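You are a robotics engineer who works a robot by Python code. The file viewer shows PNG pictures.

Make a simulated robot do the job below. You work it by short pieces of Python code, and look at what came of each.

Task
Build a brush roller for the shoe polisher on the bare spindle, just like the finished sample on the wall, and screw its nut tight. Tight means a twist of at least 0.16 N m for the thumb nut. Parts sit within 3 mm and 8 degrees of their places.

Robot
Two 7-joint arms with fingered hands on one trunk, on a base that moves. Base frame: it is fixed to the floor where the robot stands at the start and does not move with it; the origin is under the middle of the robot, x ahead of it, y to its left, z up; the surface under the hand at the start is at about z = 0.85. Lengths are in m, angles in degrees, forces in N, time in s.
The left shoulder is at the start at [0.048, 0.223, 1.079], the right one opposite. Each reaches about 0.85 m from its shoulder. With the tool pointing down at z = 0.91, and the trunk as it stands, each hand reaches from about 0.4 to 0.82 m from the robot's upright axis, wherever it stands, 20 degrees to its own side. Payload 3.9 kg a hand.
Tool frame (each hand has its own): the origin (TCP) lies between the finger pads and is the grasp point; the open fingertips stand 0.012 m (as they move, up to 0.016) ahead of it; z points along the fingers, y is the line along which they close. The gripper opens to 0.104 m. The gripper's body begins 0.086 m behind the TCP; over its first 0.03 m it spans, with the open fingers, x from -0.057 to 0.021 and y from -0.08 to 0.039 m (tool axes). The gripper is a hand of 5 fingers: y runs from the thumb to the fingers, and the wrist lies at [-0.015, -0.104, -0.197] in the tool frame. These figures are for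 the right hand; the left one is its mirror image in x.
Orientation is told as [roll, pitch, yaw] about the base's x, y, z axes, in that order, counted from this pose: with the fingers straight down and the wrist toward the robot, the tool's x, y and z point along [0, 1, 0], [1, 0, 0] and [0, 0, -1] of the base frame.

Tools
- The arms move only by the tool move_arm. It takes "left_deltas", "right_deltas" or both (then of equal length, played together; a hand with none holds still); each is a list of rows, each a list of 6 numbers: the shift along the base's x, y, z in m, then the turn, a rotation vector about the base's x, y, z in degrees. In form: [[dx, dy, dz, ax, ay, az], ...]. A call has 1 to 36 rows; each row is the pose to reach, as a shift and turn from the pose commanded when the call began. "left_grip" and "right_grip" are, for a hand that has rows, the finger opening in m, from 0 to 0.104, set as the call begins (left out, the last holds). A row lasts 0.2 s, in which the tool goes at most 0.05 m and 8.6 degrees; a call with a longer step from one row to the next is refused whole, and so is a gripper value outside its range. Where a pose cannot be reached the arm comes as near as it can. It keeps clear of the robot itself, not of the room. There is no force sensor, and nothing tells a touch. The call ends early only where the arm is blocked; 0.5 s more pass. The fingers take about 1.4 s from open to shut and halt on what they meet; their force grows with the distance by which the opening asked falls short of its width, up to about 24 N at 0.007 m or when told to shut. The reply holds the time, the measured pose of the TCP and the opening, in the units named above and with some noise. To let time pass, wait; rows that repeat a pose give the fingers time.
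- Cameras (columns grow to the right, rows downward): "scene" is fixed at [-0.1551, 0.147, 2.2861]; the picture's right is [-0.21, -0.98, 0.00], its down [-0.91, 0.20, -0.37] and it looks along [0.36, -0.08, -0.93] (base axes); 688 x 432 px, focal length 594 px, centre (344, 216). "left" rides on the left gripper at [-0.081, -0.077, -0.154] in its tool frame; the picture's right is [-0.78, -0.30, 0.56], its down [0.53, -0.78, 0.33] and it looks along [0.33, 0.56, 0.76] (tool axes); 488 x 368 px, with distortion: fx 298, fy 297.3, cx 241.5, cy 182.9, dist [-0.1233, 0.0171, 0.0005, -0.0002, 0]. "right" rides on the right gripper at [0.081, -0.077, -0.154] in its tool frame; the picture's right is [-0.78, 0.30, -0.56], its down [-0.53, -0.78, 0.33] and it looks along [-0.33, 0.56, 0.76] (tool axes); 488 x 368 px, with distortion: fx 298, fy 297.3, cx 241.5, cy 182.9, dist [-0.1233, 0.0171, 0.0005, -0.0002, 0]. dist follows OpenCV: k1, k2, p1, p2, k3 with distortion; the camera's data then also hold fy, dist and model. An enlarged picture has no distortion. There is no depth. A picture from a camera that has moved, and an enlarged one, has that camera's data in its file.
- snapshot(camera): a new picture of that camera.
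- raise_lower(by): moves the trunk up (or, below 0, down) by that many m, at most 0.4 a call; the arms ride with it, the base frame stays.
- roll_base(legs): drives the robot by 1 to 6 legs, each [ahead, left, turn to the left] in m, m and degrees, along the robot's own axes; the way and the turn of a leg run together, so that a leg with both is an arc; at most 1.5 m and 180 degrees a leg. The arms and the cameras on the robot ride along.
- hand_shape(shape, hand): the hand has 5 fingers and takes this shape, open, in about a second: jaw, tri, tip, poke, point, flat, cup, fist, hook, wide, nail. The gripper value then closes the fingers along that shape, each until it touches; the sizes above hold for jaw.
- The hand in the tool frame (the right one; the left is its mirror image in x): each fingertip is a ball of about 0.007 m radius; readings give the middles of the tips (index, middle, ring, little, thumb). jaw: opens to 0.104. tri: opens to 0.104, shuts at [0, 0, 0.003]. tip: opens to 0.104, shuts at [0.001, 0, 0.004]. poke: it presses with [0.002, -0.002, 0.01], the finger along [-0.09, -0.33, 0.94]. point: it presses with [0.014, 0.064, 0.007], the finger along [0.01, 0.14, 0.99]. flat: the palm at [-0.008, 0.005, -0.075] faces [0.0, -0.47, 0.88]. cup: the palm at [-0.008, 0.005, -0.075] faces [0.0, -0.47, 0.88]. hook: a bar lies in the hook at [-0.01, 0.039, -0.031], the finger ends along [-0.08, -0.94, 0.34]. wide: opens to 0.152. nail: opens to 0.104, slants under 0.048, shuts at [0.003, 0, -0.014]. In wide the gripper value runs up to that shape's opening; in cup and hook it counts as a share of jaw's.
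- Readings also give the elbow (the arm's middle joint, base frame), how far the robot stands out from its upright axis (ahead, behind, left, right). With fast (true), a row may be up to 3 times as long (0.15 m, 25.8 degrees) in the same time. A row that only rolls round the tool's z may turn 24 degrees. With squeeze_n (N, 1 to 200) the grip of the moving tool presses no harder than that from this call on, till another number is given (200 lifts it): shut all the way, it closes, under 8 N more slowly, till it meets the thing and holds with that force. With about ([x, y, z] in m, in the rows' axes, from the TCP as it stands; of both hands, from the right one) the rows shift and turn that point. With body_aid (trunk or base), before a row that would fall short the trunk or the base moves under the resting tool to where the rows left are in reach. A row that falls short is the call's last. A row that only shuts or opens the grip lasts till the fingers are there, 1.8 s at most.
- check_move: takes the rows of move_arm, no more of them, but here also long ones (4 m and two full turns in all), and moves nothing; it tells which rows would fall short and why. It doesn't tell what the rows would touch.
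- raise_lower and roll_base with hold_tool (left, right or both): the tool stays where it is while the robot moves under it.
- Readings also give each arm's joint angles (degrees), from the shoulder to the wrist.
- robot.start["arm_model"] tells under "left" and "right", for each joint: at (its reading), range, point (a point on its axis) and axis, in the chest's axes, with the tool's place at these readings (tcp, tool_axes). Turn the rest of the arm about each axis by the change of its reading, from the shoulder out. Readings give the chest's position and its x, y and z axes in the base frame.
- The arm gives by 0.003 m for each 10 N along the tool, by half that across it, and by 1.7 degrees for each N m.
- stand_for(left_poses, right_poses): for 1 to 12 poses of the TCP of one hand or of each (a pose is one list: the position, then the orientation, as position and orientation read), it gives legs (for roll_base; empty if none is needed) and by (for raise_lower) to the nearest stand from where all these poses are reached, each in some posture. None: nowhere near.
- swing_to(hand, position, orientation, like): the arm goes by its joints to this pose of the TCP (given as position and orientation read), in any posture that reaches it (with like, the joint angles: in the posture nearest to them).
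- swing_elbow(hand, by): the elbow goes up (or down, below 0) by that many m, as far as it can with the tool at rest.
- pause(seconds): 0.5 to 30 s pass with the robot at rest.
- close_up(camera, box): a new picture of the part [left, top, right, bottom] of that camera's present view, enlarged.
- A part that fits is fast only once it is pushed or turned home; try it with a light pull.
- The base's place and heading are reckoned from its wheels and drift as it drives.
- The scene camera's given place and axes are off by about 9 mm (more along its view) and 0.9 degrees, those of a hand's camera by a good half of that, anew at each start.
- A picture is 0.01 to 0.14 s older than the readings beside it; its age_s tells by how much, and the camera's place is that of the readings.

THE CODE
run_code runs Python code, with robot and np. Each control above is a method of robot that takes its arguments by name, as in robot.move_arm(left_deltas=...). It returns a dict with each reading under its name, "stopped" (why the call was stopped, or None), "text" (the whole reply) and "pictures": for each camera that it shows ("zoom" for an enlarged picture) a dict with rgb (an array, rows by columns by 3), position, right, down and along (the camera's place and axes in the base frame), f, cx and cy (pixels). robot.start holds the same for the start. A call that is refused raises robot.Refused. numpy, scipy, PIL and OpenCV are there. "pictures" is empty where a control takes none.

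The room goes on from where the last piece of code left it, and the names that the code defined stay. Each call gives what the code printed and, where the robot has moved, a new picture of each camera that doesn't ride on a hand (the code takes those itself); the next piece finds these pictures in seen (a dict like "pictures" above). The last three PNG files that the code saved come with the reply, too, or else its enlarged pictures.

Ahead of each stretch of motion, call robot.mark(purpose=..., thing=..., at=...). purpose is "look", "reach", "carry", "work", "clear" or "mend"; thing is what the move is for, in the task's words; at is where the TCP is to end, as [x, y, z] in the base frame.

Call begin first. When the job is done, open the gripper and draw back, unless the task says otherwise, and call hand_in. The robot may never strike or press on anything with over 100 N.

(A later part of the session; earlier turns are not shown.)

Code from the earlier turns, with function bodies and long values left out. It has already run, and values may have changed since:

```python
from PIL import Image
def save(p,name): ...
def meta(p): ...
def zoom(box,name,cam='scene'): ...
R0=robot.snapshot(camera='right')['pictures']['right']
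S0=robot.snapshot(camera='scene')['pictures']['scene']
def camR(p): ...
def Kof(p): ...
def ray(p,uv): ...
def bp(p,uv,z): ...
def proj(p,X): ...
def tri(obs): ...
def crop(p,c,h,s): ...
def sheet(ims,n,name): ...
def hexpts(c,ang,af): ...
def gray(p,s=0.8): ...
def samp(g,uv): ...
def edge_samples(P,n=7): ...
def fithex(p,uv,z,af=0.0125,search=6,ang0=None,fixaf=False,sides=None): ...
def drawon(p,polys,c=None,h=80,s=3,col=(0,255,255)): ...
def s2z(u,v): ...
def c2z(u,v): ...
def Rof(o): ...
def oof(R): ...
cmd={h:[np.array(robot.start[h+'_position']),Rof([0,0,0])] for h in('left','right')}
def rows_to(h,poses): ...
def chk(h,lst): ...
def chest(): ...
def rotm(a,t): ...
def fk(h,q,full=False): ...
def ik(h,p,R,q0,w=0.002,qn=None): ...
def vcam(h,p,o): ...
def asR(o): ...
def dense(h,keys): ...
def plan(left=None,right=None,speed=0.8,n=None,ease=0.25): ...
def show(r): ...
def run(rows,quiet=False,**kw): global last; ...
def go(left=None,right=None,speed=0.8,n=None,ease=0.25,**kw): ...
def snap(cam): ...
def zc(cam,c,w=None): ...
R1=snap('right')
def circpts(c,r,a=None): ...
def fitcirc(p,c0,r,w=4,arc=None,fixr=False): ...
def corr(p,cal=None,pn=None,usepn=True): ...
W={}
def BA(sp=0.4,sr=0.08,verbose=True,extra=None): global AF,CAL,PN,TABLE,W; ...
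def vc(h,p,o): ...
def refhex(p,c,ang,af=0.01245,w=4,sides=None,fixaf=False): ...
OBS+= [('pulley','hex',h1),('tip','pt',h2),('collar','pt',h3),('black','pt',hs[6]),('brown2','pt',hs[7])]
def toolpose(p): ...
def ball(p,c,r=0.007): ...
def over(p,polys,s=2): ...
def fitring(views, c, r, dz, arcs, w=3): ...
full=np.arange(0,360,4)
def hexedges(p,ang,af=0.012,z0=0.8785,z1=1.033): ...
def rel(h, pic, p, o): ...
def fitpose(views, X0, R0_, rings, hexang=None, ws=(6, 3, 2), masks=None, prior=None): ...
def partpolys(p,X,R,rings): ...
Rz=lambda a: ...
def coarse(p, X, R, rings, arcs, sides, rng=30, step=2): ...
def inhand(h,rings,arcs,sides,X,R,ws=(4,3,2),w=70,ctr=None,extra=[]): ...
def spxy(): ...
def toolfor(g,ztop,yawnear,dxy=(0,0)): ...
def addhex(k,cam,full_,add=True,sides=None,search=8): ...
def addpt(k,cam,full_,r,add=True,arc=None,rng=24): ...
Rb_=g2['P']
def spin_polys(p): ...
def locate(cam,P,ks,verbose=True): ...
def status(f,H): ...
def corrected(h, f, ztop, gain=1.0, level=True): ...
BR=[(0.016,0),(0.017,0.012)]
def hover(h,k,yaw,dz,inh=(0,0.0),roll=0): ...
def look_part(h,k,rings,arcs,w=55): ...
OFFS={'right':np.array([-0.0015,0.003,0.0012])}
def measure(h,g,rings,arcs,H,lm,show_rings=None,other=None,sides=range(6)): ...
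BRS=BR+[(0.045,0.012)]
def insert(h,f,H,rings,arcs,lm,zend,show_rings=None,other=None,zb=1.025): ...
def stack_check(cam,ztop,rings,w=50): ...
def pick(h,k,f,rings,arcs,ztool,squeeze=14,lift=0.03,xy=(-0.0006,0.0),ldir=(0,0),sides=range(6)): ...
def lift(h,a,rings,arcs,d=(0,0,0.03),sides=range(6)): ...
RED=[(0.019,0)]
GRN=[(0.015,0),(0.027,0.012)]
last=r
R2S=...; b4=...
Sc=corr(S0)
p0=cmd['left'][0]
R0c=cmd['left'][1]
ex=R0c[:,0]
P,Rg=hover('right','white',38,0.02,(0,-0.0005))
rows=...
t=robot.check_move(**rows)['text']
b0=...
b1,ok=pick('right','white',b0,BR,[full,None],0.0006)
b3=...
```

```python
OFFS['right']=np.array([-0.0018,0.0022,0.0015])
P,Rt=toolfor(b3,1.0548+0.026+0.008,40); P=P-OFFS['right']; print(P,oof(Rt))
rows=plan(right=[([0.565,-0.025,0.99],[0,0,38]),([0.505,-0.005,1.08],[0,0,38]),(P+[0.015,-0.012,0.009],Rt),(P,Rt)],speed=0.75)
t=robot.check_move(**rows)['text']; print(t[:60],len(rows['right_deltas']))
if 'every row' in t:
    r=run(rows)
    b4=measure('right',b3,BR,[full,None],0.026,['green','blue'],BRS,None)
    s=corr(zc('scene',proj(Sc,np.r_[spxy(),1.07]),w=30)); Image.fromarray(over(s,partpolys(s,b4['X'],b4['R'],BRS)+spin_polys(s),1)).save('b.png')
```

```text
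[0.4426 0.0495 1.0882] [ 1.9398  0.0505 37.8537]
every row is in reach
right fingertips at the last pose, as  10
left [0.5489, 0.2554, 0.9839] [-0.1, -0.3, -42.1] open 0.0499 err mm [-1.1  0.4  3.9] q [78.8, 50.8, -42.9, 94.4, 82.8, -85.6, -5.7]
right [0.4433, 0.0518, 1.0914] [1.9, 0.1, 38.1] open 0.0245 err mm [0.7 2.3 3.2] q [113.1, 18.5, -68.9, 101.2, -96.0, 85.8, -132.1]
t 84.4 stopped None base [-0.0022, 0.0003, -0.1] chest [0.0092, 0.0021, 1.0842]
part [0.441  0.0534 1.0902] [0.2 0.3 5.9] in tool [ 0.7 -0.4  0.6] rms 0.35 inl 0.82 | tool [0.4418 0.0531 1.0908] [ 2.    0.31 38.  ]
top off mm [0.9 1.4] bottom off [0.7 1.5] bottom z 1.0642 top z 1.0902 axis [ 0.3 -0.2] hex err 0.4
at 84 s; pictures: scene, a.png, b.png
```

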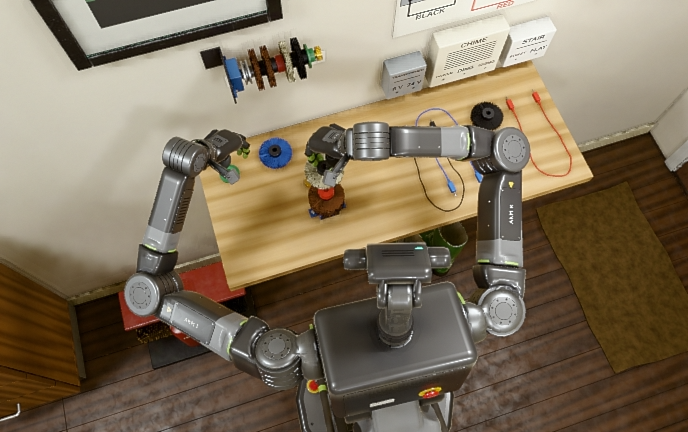

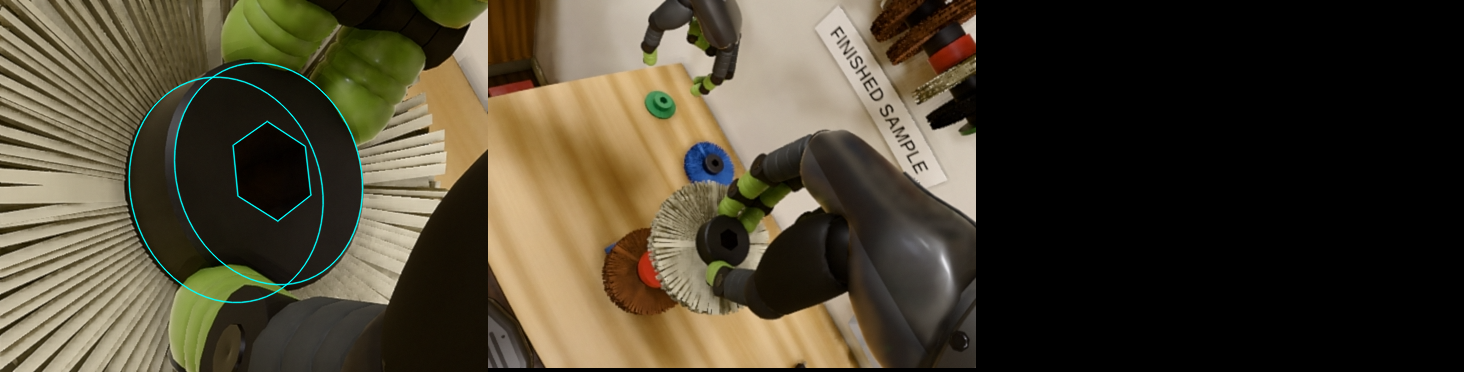

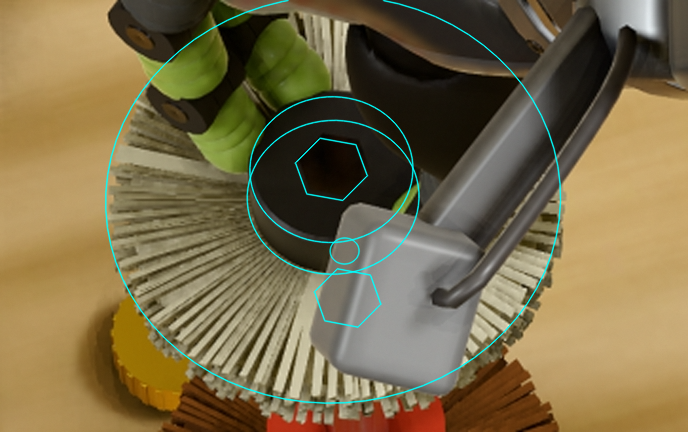

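```python
b5,ok=insert('right',b4,0.026,BR,[full,None],['green','blue'],0.9925,BRS,None)
if ok:
    Pn=snap('right'); locate('right',Pn,['green','blue'],False)
    b6=inhand('right',BR,[full,None],None,b5['Xt'],b5['Rt'],w=55); status(b6,0.026)
    robot.mark(purpose='clear',thing='white brush: let go',at=[0.441,0.052,0.993])
    r=run({'right_deltas':[[0]*6]},right_grip=0.047,quiet=True); print(r['right_opening'])
    im0=stack_check('right',0.9943,BRS,w=70); Pn=snap('right'); sheet([b6['im'],im0,Pn],3,'b.png')
```

```text
[0.442, 0.0493, 1.0501] [1.7, -0.1, 37.5] 0.0244 err [0.1 1.1 1.2]
part [0.4395 0.0516 1.0508] [0.7 0.8 5.1] in tool [ 0.9 -0.4  0.4] rms 0.32 inl 0.75 | tool [0.4404 0.0511 1.0512] [ 1.67  0.07 37.5 ]
top off mm [-0.7 -0.3] bottom off [-1.1 -0. ] bottom z 1.0248 top z 1.0508 axis [ 0.9 -0.6] hex err -0.4
on the hexagon: True
[0.4398, 0.0508, 0.9959] [1.9, -0.3, 37.7] 0.0244 err [-2.1  2.6  5.6]
part [0.3409 0.0634 1.1373] [0.9 0.5 5.2] in tool [  74.3  -70.2 -139.4] rms 0.0 inl 1.0 | tool [0.4399 0.051  0.9961] [ 1.68 -0.27 37.57]
top off mm [-99.3  11.5] bottom off [-99.5  11.9] bottom z 1.1113 top z 1.1373 axis [ 0.6 -0.8] hex err -0.3
0.045
at 90 s; pictures: scene, a.png, b.png
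```

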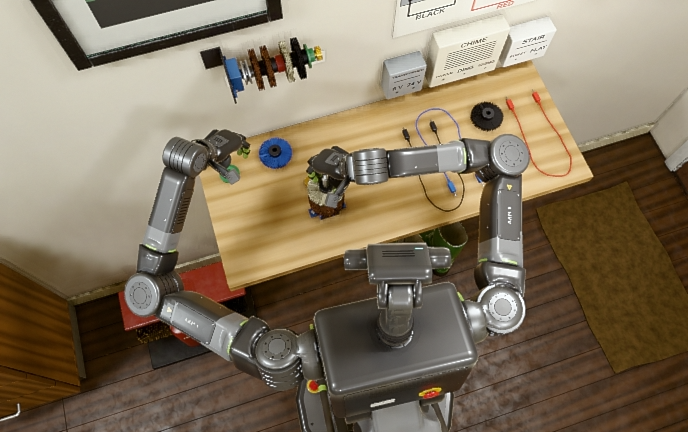

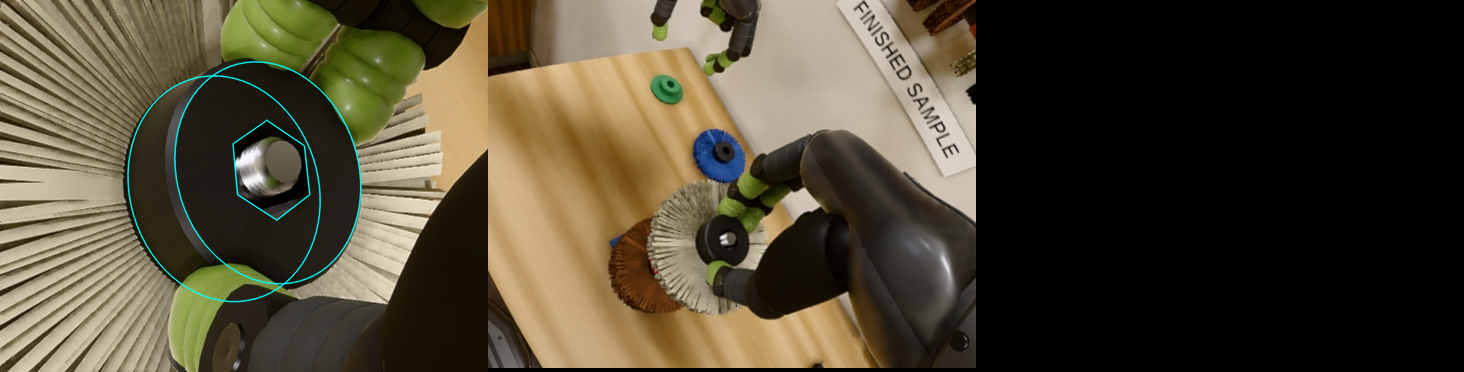

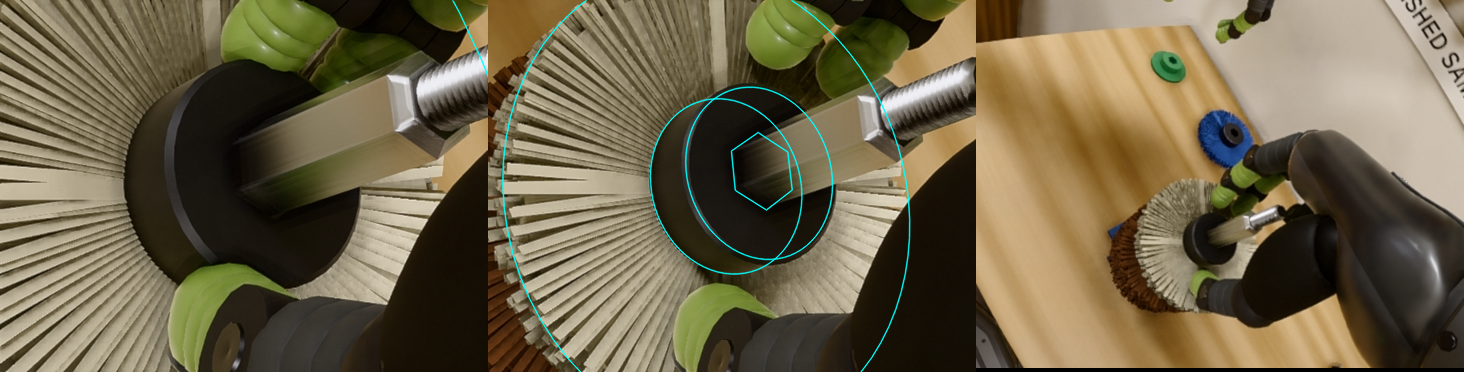

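```python
zb=corr(zc('scene',(485,55),w=75)); R1c=corr(R1); R0c_=corr(R0)
sheet([over(zb,[],1),over(R1c,[],2)[:432,:800]],2,'a.png')
```

```text
at 90 s; pictures: a.png
```

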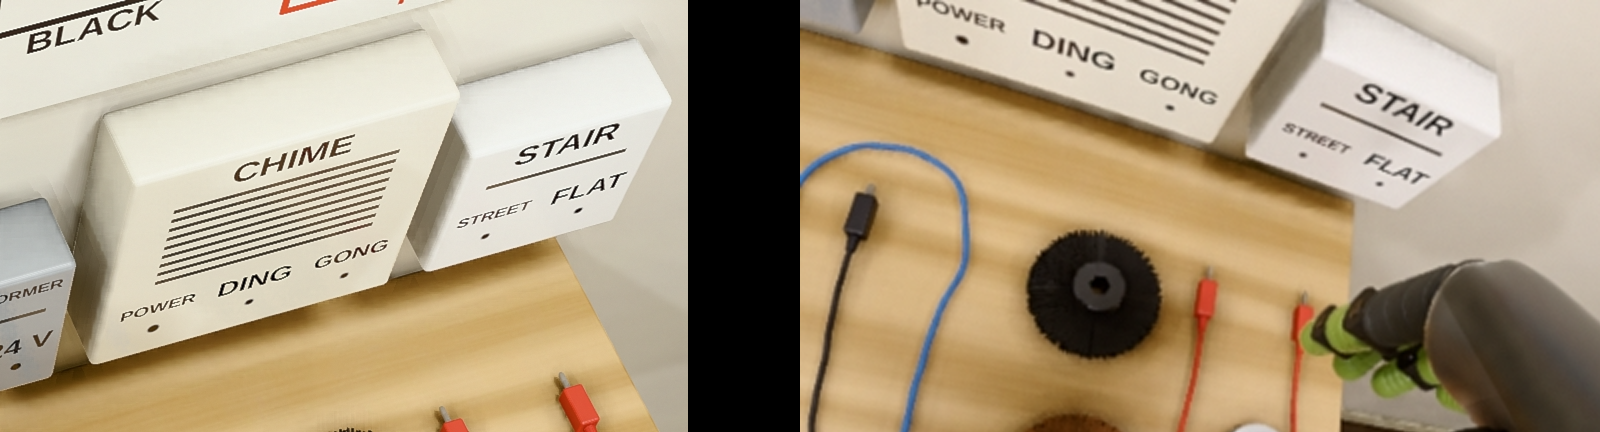

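```python
for nm,a,b in (('power',(153,328),(162,39)),('ding',(249,302),(269,74)),('gong',(344,276),(370,108)),('street',(485,236),(503,155)),('flat',(578,210),(580,184)),('stair top right',(670,100),(701,135))):
    print(nm,tri([(zb,a),(R1c,np.array(b)/2)]))
```

```text
power (array([ 0.6944, -0.3213,  0.95  ]), [0.0003, 0.0003])
ding (array([ 0.6992, -0.3808,  0.95  ]), [0.0004, 0.0004])
gong (array([ 0.7054, -0.441 ,  0.9487]), [0.0002, 0.0002])
street (array([ 0.715 , -0.5313,  0.9475]), [0.0002, 0.0002])
flat (array([ 0.7222, -0.5927,  0.9451]), [0.0001, 0.0001])
stair top right (array([ 0.7243, -0.621 ,  1.0329]), [0.0007, 0.0007])
at 90 s; pictures: none, as the robot has not moved
```

```python
p0=cmd['right'][0]; R0c=cmd['right'][1]; ex=R0c[:,0]
P,Rg=hover('right','black',-42,0.02,(0,-0.0005))
robot.mark(purpose='reach',thing='black brush',at=[0.610,-0.437,0.875])
rows=plan(right=[(p0-0.006*ex+[0,0,0.016],R0c),(p0-0.035*ex+[0,0,0.028],R0c),(p0+[0.055,-0.09,0.03],Rof([0,0,28])),([0.575,-0.32,0.98],[0,0,-22]),(P+[-0.004,0.012,0.028],Rof([0,0,-40])),(P,Rg)],speed=0.85)
t=robot.check_move(**rows)['text']; print(t[:100],len(rows['right_deltas']))
if 'every row' in t:
    r=run(rows); print(r['right_fingertips'])
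    b0=look_part('right','black',BR,[full,None]); sheet([b0['im'],b0['P']],2,'a.png')
```

```text
every row is in reach
right fingertips at the last pose, as now bent (base frame): [[0.637, -0.451,  17
left [0.549, 0.2536, 0.9831] [0.0, -0.2, -42.1] open 0.0499 err mm [-1.  -1.4  3.1] q [78.7, 50.8, -42.8, 94.4, 82.8, -85.5, -5.8]
right [0.6105, -0.4358, 0.8944] [-0.2, -0.1, -42.1] open 0.0461 err mm [-0.7  2.9 -0.4] q [94.3, 57.6, -82.6, 83.3, -126.9, 80.4, -110.9]
t 94.2 stopped None base [-0.0022, 0.0003, -0.1] chest [0.0099, -0.0003, 1.0839]
[[0.0094, 0.0316, 0.0042], [-0.0088, 0.0314, 0.004], [-0.0244, -0.0066, -0.0549], [-0.036, -0.0082, -0.0622], [0.0006, -0.0316, 0.0031]]
black free fit [ 0.6103 -0.4356  0.8731] [-0.8  0.6 40.1] rms 0.34 on plane [ 0.6103 -0.4337  0.8758] 40.0 moved [0.2 3.2 0. ] | in tool free [-0.6 -0.3 19.7] plane [ 0.8 -1.6 16.9]
at 94 s; pictures: scene, a.png
```

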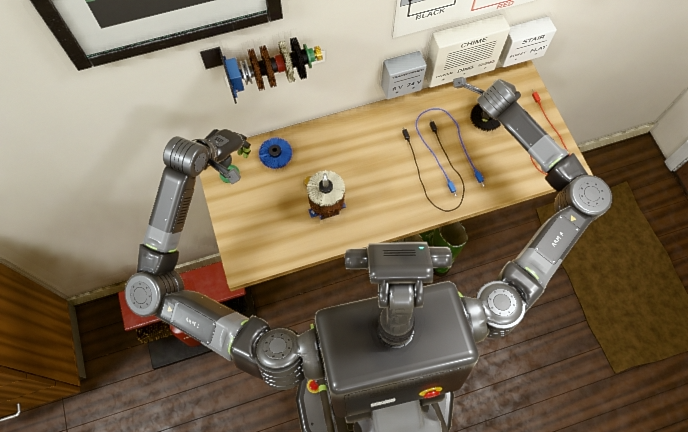

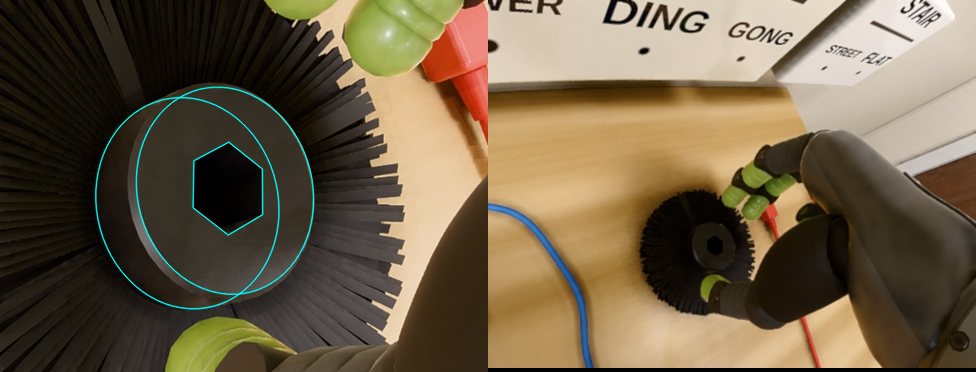

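```python
b1,ok=pick('right','black',b0,BR,[full,None],0.0006)
if ok:
    robot.mark(purpose='carry',thing='black brush onto the spindle',at=[0.44,0.052,1.021])
    b3=lift('right',b1,BR,[full,None],(-0.004,0.002,0.03))
    if b3['rms']<0.6 and b3['Xt'][2]<0.0025 and np.linalg.norm(b3['Xt'][:2])<0.003:
        P,Rt=toolfor(b3,1.0548+0.026+0.008,42); P=P-OFFS['right']; print(P,oof(Rt))
        rows=plan(right=[([0.575,-0.38,0.98],[0,0,-30]),([0.49,-0.14,1.095],[0,0,18]),(P+[0.005,-0.02,0.008],Rz(-3)@Rt),(P,Rt)],speed=0.85)
        t=robot.check_move(**rows)['text']; print(t[:60],len(rows['right_deltas']))
        if 'every row' in t:
            r=run(rows)
            b4=measure('right',b3,BR,[full,None],0.026,['green','blue'],BRS,None)
            s=corr(zc('scene',proj(Sc,np.r_[spxy(),1.07]),w=30)); Image.fromarray(over(s,partpolys(s,b4['X'],b4['R'],BRS)+spin_polys(s),1)).save('b.png')
```

```text
black free fit [ 0.6085 -0.4364  0.874 ] [-0.6  0.7 40.2] rms 0.34 on plane [ 0.6085 -0.435   0.8758] 40.0 moved [-1.5  1.9  0. ] | in tool free [ 0.8 -0.2  1. ] plane [ 1.8 -1.1 -0.8]
[0.6091, -0.4381, 0.8759] [-0.1, -0.2, -42.1] err [-1.9  0.4  1.4]
open 0.0311
open 0.024 [[0.0101, 0.0187, 0.0044], [-0.0087, 0.0172, 0.0042], [-0.0243, -0.0073, -0.0631], [-0.0356, -0.0064, -0.0677], [-0.0019, -0.0247, 0.0025]]
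part [ 0.6047 -0.4325  0.9032] [-0.2  3.2 41.8] in tool [ 1.  -1.8  1.5] rms 0.22 inl 0.8 | tool [ 0.6054 -0.4344  0.9047] [ -0.11  -0.13 -42.11]
[0.4441 0.0501 1.0888] [ 3.0649 -0.2847 41.5496]
every row is in reach
right fingertips at the last pose, as  18
left [0.5493, 0.2563, 0.9839] [-0.1, -0.2, -42.1] open 0.0499 err mm [-0.7  1.3  3.9] q [79.0, 50.7, -42.8, 94.3, 82.9, -85.8, -5.7]
right [0.4429, 0.0521, 1.0924] [3.3, -0.2, 41.5] open 0.0245 err mm [-1.2  2.   3.6] q [112.9, 19.5, -68.7, 100.6, -93.7, 83.3, -136.0]
t 102.1 stopped None base [-0.0022, 0.0003, -0.1] chest [0.0097, -0.0001, 1.0822]
part [0.4408 0.0529 1.0905] [  0.   -0.7 125. ] in tool [ 0.6 -1.7  1.5] rms 0.25 inl 0.81 | tool [0.4425 0.0535 1.0919] [ 3.29 -0.1  41.54]
top off mm [0.6 1. ] bottom off [0.4 1.2] bottom z 1.0645 top z 1.0905 axis [ 0.4 -0.5] hex err -0.5
at 102 s; pictures: scene, a.png, b.png
```

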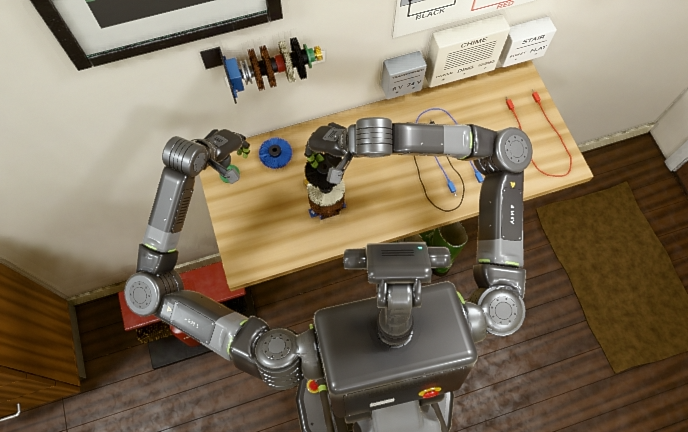

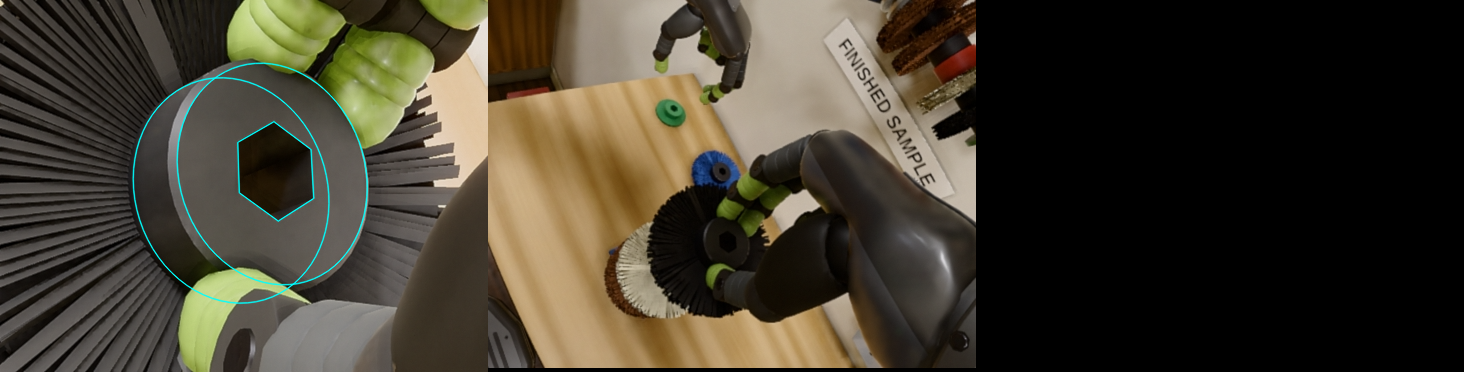

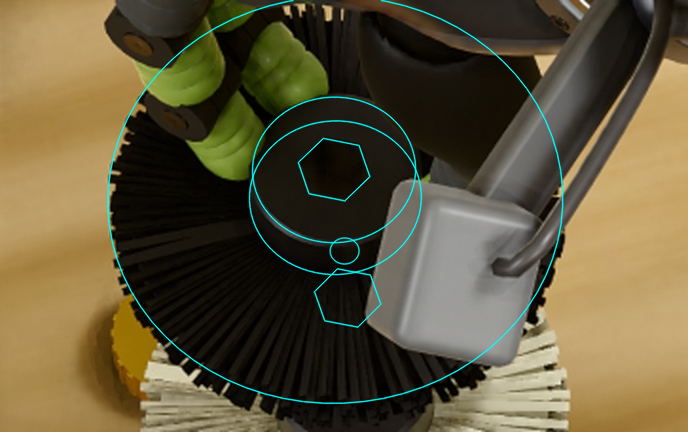

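```python
b5,ok=insert('right',b4,0.026,BR,[full,None],['green','blue'],1.0215,BRS,None)
if ok:
    robot.mark(purpose='clear',thing='black brush: let go',at=[0.442,0.052,1.022])
    r=run({'right_deltas':[[0]*6]},right_grip=0.047,quiet=True); print(r['right_opening'])
    Pn=snap('right'); locate('right',Pn,['green','blue'],False)
    im0=stack_check('right',1.0203,BRS,w=70); sheet([im0,Pn],2,'b.png')
```

```text
[0.4427, 0.0502, 1.0507] [2.7, -0.1, 42.0] 0.0245 err [-0.8  0.9  1.4]
part [0.4408 0.0517 1.0488] [  0.2  -0.9 124.4] in tool [ 1.  -1.4  1.3] rms 0.42 inl 0.71 | tool [0.4426 0.0518 1.0501] [ 2.69  0.   42.05]
top off mm [ 0.7 -0.3] bottom off [0.4 0. ] bottom z 1.0228 top z 1.0488 axis [ 0.7 -0.7] hex err -1.1
on the hexagon: True
[0.4417, 0.0513, 1.023] [2.6, 0.0, 42.1] 0.0245 err [-1.8  2.   2.2]
0.0472
at 106 s; pictures: scene, a.png, b.png
```

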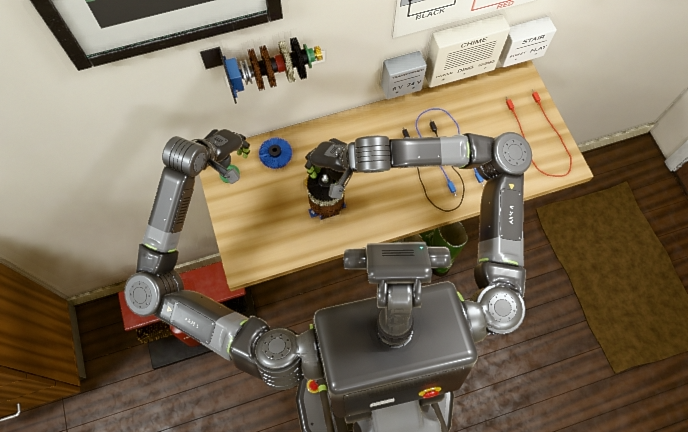

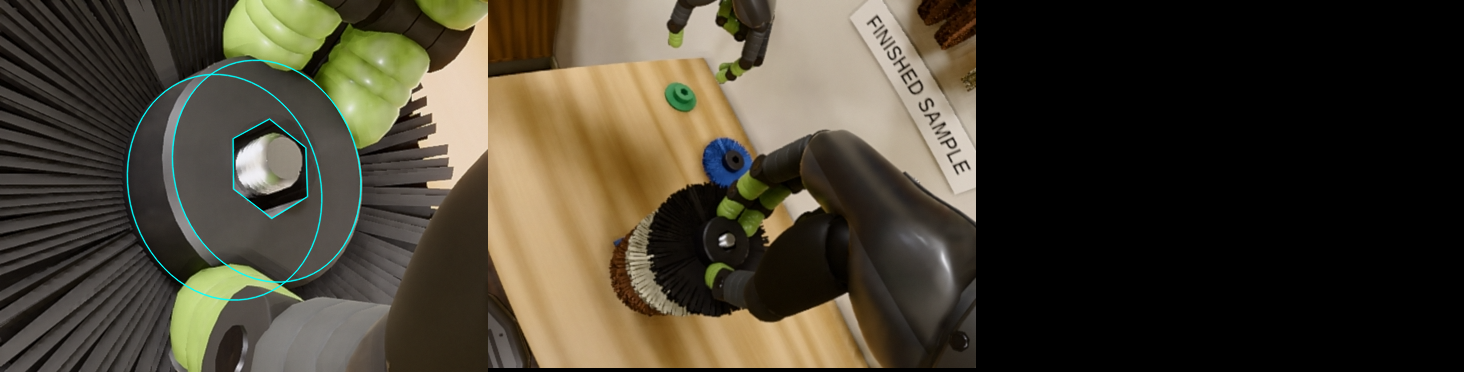

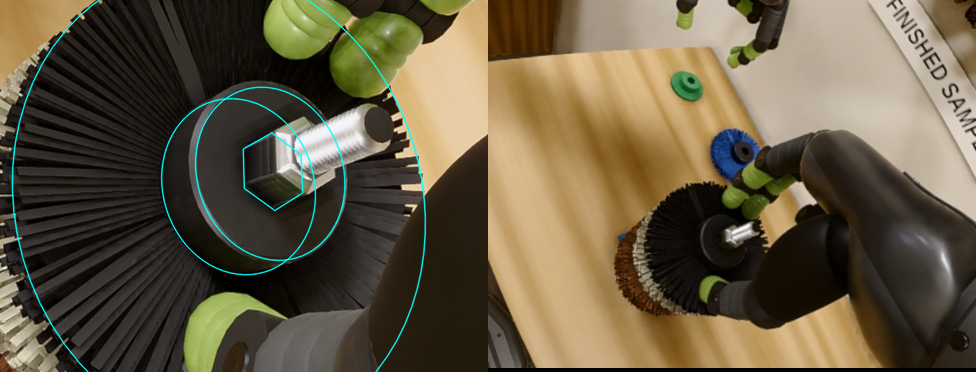

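```python
p0=cmd['right'][0]; R0c=cmd['right'][1]; ex=R0c[:,0]
Pg,Rg=hover('left','green',-45,0.02,(0,-0.0005))
for p,o in (([0.42,-0.26,1.10],[0,0,55]),([0.42,-0.24,1.10],[15,0,50]),([0.40,-0.24,1.10],[20,0,50]),([0.42,-0.24,1.08],[25,-5,50]),([0.42,-0.24,1.12],[20,0,45]),([0.44,-0.24,1.10],[25,0,55])):
    c=vc('right',p,o)
    rows=plan(right=[(p0-0.006*ex+[0,0,0.018],R0c),(p0-0.03*ex+[0,0,0.04],R0c),(p0+[0.015,-0.12,0.06],Rof([o[0]/2,0,44])),(p,o)],left=[(Pg+[-0.006,-0.004,0.035],Rof([0,0,-44])),(Pg,Rg)],speed=0.7)
    print(p,o,c['position'],proj(c,[*spxy(),1.055]),proj(c,[*spxy(),0.9]),robot.check_move(**rows)['text'][:90].split('\n')[0])
```

```text
[0.42, -0.26, 1.1] [0, 0, 55] [ 0.3085 -0.2764  1.2539] [180.1647 -28.3588] [138.3116  57.3308] right hand would fall short: row 11, 12, 13 (row 11: joint 7 at its end (1 is at the shoul
[0.42, -0.24, 1.1] [15, 0, 50] [ 0.3402 -0.274   1.2698] [159.4189  14.0971] [147.1999 101.7267] every row is in reach
[0.4, -0.24, 1.1] [20, 0, 50] [ 0.3316 -0.2836  1.2726] [177.0207  26.1696] [168.5316 111.1477] every row is in reach
[0.42, -0.24, 1.08] [25, -5, 50] [ 0.3536 -0.3048  1.2466] [162.6232  39.6552] [161.626  129.2373] every row is in reach
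[0.42, -0.24, 1.12] [20, 0, 45] [ 0.3481 -0.2775  1.2926] [139.9011  40.7526] [140.7535 122.4142] every row is in reach
[0.44, -0.24, 1.1] [25, 0, 55] [ 0.3881 -0.2981  1.274 ] [168.2065  38.2374] [169.511  122.5127] right hand would fall short: row 12 (row 12: joint 6, 7 at its end (1 is at the shoulder);
at 106 s; pictures: scene
```

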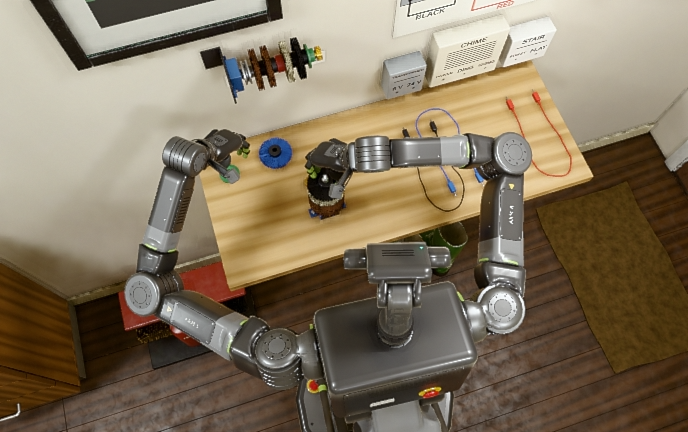

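```python
p,o=[0.42,-0.24,1.07],[28,-9,48]
c=vc('right',p,o); print(c['position'],proj(c,[*spxy(),1.055]))
rows=plan(right=[(p0-0.006*ex+[0,0,0.018],R0c),(p0-0.03*ex+[0,0,0.042],R0c),(p0+[0.015,-0.12,0.055],Rof([12,-4,44])),(p,o)],left=[(Pg+[-0.006,-0.004,0.035],Rof([0,0,-44])),(Pg,Rg)],speed=0.7)
t=robot.check_move(**rows)['text']; print(t[:100])
robot.mark(purpose='reach',thing='green flange (left hand); the right hand draws back',at=[0.5955,0.2847,0.866])
if 'every row' in t:
    r=run(rows,left_grip=0.042); print(r['left_fingertips'])
    b0=look_part('left','green',GRN,[full,full]); Pr=snap('right'); pr=corr(zc('right',proj(corr(Pr),np.r_[spxy(),1.0]),w=70))
    sheet([b0['im'],Pr,pr],3,'a.png')
```

```text
[ 0.3505 -0.317   1.23  ] [156.1816  51.82  ]
every row is in reach
left fingertips at the last pose, as now bent (base frame): [[0.613, 0.257, 0.
left [0.5957, 0.286, 0.8859] [-0.1, 0.0, -44.9] open 0.039 err mm [-1.2  2.7  1.8] q [71.4, 48.8, -45.6, 81.3, 82.3, -75.6, -22.3]
right [0.4185, -0.2394, 1.0695] [27.9, -8.8, 48.0] open 0.0465 err mm [-1.5  0.6 -0.5] q [66.2, 52.8, -13.5, 101.7, -68.8, 97.7, -172.1]
t 110.0 stopped None base [-0.0022, 0.0003, -0.1] chest [0.0106, -0.0004, 1.0805]
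[[-0.0083, 0.0283, 0.0042], [0.0096, 0.0281, 0.0041], [0.0254, -0.0071, -0.0547], [0.0373, -0.0077, -0.0615], [0.0, -0.0291, 0.0037]]
green free fit [0.5954 0.2852 0.8661] [ 0.3  0.4 10.7] rms 0.2 on plane [0.5957 0.2852 0.8656] 10.8 moved [0.2 0.5 0. ] | in tool free [-1.3 -0.4 20.2] plane [-1.1 -0.2 20.7]
at 110 s; pictures: scene, a.png
```

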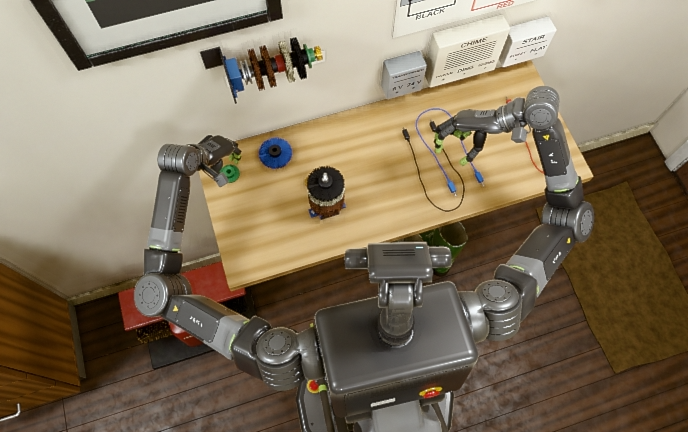

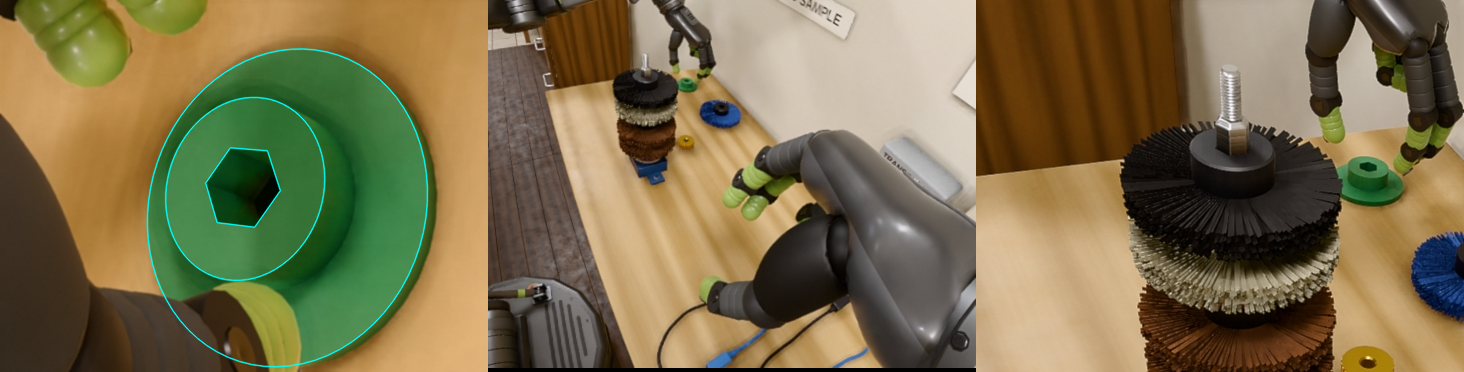

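```python
b1,ok=pick('left','green',b0,GRN,[full,full],0.0005,xy=(0.0,-0.0005))
if ok:
    robot.mark(purpose='carry',thing='green flange onto the spindle',at=[0.44,0.052,1.037])
    b3=lift('left',b1,GRN,[full,full],(-0.004,-0.002,0.03))
    if b3['rms']<0.6 and b3['Xt'][2]<0.002 and np.linalg.norm(b3['Xt'][:2])<0.003:
        OFFS['left']=np.array([-0.001,0.0007,0.0015])
        P,Rt=toolfor(b3,1.0548+0.016+0.008,-50); P=P-OFFS['left']; print(P,oof(Rt))
        rows=plan(left=[([0.555,0.25,0.98],[0,0,-46]),([0.475,0.13,1.08],[0,0,-49]),(P+[0.006,0.014,0.008],Rt),(P,Rt)],speed=0.8)
        t=robot.check_move(**rows)['text']; print(t[:60],len(rows['left_deltas']))
        if 'every row' in t:
            r=run(rows)
            b4=measure('left',b3,GRN,[full,full],0.016,['blue'],GRN,['blue','nut'])
```

```text
green free fit [0.5951 0.2841 0.8666] [ 0.3  0.4 10.6] rms 0.19 on plane [0.5959 0.284  0.8656] 10.8 moved [ 0.3 -0.6  0. ] | in tool free [-0.7 -0.6 -0.1] plane [-0.2 -0.1  0.9]
[0.5961, 0.2853, 0.8669] [-0.1, 0.0, -44.9] err [0.1 2.9 3.7]
open 0.0205
open 0.0198 [[-0.009, 0.0179, 0.0039], [0.0088, 0.0182, 0.0035], [0.0254, -0.0051, -0.0652], [0.038, -0.006, -0.0697], [-0.0004, -0.0199, 0.0027]]
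part [0.592  0.2803 0.897 ] [ 0.  -0.6  8.7] in tool [-0.   0.6  0.2] rms 0.21 inl 0.82 | tool [0.5916 0.2808 0.8972] [ -0.02   0.05 -44.91]
[0.4408 0.0517 1.0775] [ -0.4932   0.3913 -48.0881]
every row is in reach
left fingertips at the last pose, as n 12
left [0.4383, 0.0522, 1.0797] [-0.6, 0.3, -48.2] open 0.0195 err mm [-2.5  0.5  2.2] q [96.2, 29.6, -48.0, 109.7, 84.1, -97.3, 28.5]
right [0.4195, -0.2393, 1.071] [28.0, -8.8, 47.9] open 0.0465 err mm [-0.5  0.7  1. ] q [66.0, 52.8, -13.5, 101.7, -68.8, 97.6, -172.2]
t 117.1 stopped None base [-0.0022, 0.0003, -0.1] chest [0.0096, -0.0006, 1.0815]
part [0.4394 0.0512 1.079 ] [-0.2  0.6  6.6] in tool [-0.3  0.6  0.1] rms 0.21 inl 0.82 | tool [0.4392 0.0519 1.079 ] [ -0.54   0.3  -48.02]
top off mm [-0.8 -0.8] bottom off [-1.  -0.8] bottom z 1.063 top z 1.079 axis [0.5 0.3] hex err 1.1
at 117 s; pictures: scene, a.png
```

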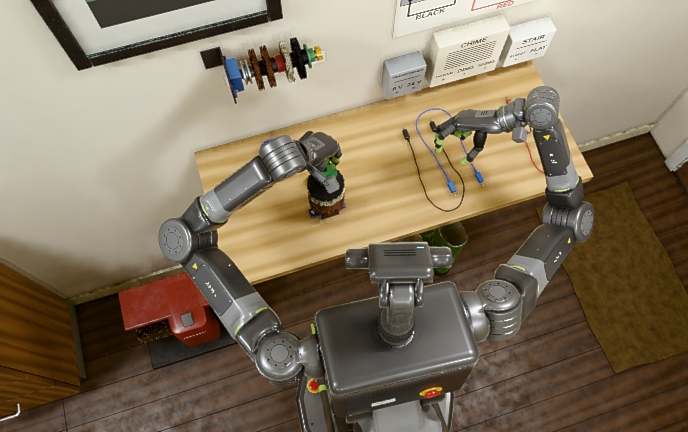

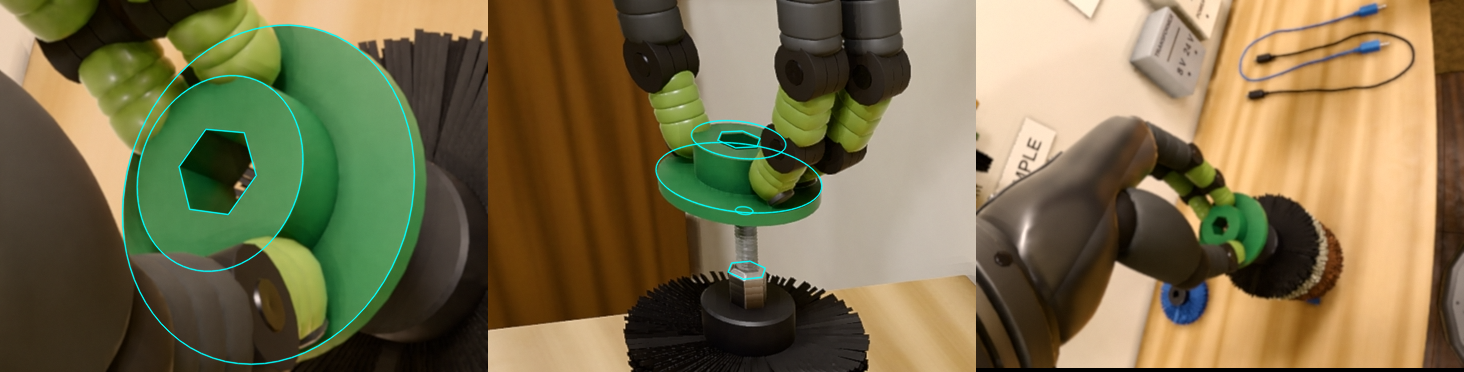

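```python
b5,ok=insert('left',b4,0.016,GRN,[full,full],['blue'],None,GRN,['blue','nut'],zb=1.0203)
if ok:
    robot.mark(purpose='clear',thing='green flange: let go',at=[0.44,0.052,1.037])
    r=run({'left_deltas':[[0]*6]},left_grip=0.043,quiet=True); print(r['left_opening'])
    Pr=snap('right'); pr=corr(zc('right',proj(corr(Pr),np.r_[spxy(),1.035]),w=35))
    pl=corr(zc('left',(240,232),w=55))
    sheet([pr,pl],2,'b.png')
print(r['text'])
```

```text
[0.44, 0.053, 1.0385] [0.0, 0.3, -49.1] 0.0195 err [-1.6  0.6  3.7]
part [0.4403 0.0512 1.0384] [-0.   0.1  5.9] in tool [-0.6  0.4  0. ] rms 0.26 inl 0.73 | tool [0.4406 0.0519 1.0384] [  0.06   0.42 -49.08]
top off mm [ 0.1 -0.7] bottom off [ 0.1 -0.7] bottom z 1.0224 top z 1.0384 axis [0.1 0. ] hex err 0.4
on the hexagon: True
0.0445
clock: 120.5
left_position: [0.4412, 0.0534, 1.0372]
left_orientation: [0.1, 0.3, -48.9]
left_opening: 0.0445
left_shape: tri
left_fingertips: [[-0.0087, 0.0293, 0.0046], [0.0098, 0.0296, 0.0037], [0.0249, -0.0062, -0.0564], [0.0364, -0.0081, -0.0626], [0.0002, -0.0304, 0.0026]]
left_joint angles: [90.8, 31.5, -49.7, 113.7, 80.5, -93.9, 27.2]
left_elbow: [0.3338, 0.3794, 1.0559]
right_position: [0.4195, -0.2392, 1.0709]
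right_orientation: [28.0, -8.8, 47.9]
right_opening: 0.0465
right_shape: tri
right_fingertips: [[0.0086, 0.0303, 0.004], [-0.0095, 0.0302, 0.0039], [-0.0251, -0.0067, -0.0549], [-0.0357, -0.009, -0.0614], [-0.0002, -0.0325, 0.0032]]
right_joint angles: [66.0, 52.8, -13.5, 101.7, -68.9, 97.6, -172.2]
right_elbow: [0.2292, -0.4805, 0.9882]
left joints allow a turn about the tool's z of: [170.0, -180.0]
trunk travel left (down, up): [-0.2, 0.192]
robot x, y, heading: [-0.0022, 0.0003, -0.1]
stands out: [0.503, 0.415, 0.457, 0.558]
chest position: [0.011, -0.0012, 1.0817]
chest axes: [[0.991, 0.0001, -0.1341], [0.0, 1.0, 0.001], [0.1341, -0.0009, 0.991]]
at 120 s; pictures: scene, a.png, b.png
```

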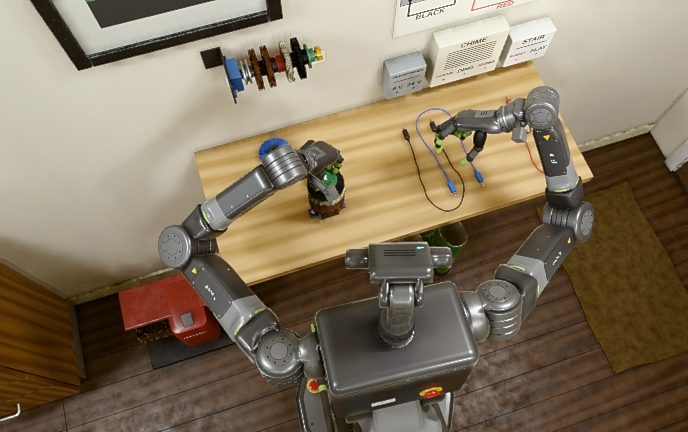

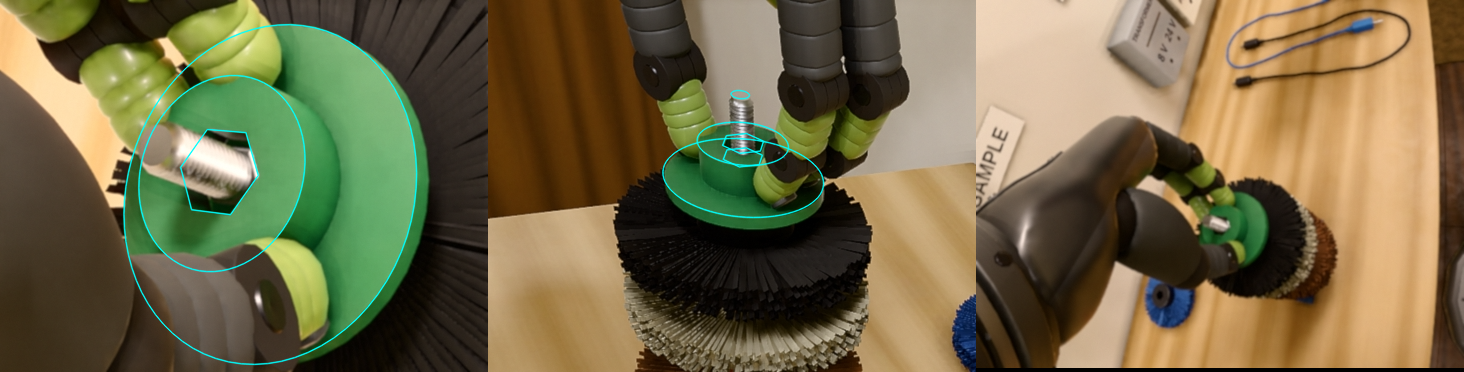

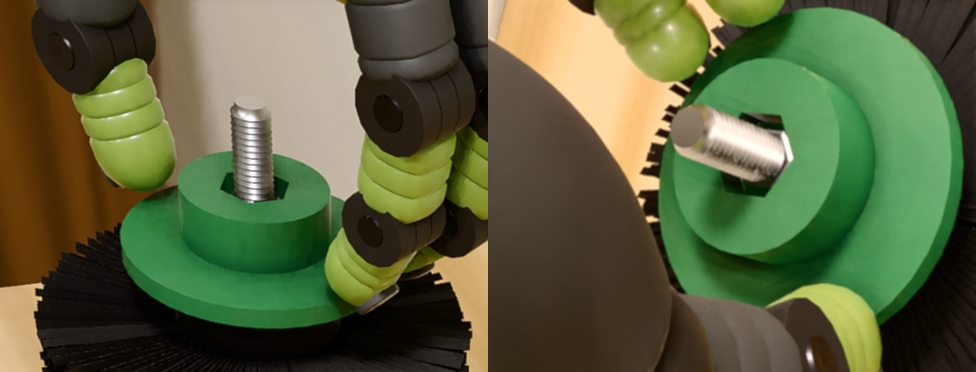

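```python
vs=[]
for k,ty,h in OBS:
    if k=='nut':
        p=corr(h['p'].get('raw',h['p'])); vs.append((p,bp(p,h['uv'],W['nut'][2]*1e-3)))
n1=fitring(vs[1:],None,0.015,0,[full]*len(vs),w=3); n2=fitring(vs[1:],None,0.005,0,[full]*len(vs),w=4); print(n1,n2)
sheet([drawon(p,[proj(p,circpts(c-[0,0,dz],r_)) for r_,dz in (n1,n2,(0.015,0.010))],h=130,s=2) for p,c in vs[1:5]],2,'a.png')
for y0,y1 in ((40,-130),(60,-130),(80,-130),(100,-140)):
    lst=[([0.44,0.052,1.08],[0,0,-49])]+[([0.44,0.052,1.06],[0,0,y]) for y in list(np.linspace(-49,y0,6))+list(np.linspace(y0,y1,12))]
    print(y0,y1,chk('left',lst).split('\n')[0])
q=np.array(last['left_joint angles'])
for y in (-130,-100,-70,-40,-10,20,40,60,80):
    a,e=ik('left',np.array([0.44,0.052,1.06]),Rof([0,0,y]),q); print(y,np.round(a).astype(int),round(e,1),np.round(fk('left',a,True)[2][[3,5,6]],3).tolist())
```

```text
[0.015 0.   ] [ 0.0053 -0.0001]
40 -130 every row is in reach
60 -130 every row is in reach
80 -130 every row is in reach
100 -140 every row is in reach
-130 [  99   21  -58   78  122 -106  -58] 0.0 [[0.36, 0.325, 1.097], [0.519, 0.122, 1.257], [0.497, 0.097, 1.213]]
-100 [ 92  25 -46  92 106 -99 -27] 0.0 [[0.352, 0.347, 1.059], [0.473, 0.152, 1.257], [0.467, 0.12, 1.213]]
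-70 [ 91  29 -45 105  92 -95   4] 0.0 [[0.343, 0.368, 1.055], [0.418, 0.155, 1.257], [0.43, 0.124, 1.213]]
-40 [ 95  30 -50 113  78 -98  37] 0.0 [[0.341, 0.372, 1.077], [0.37, 0.131, 1.257], [0.395, 0.109, 1.213]]
-10 [ 103   26  -59  116   71 -109   70] 0.0 [[0.349, 0.351, 1.113], [0.34, 0.085, 1.257], [0.372, 0.079, 1.213]]
20 [ 117   21  -77  111   78 -114  102] 0.0 [[0.341, 0.325, 1.187], [0.337, 0.03, 1.257], [0.368, 0.042, 1.213]]
40 [ 127   17  -89  104   89 -114  121] 0.0 [[0.326, 0.298, 1.236], [0.35, -0.004, 1.257], [0.376, 0.018, 1.213]]
60 [ 134   11  -99   96  101 -114  137] 0.0 [[0.312, 0.265, 1.268], [0.375, -0.031, 1.257], [0.391, -0.002, 1.213]]
80 [ 139    5 -108   87  114 -114  149] 0.0 [[0.299, 0.233, 1.289], [0.407, -0.048, 1.257], [0.413, -0.016, 1.213]]
at 120 s; pictures: scene, a.png
```

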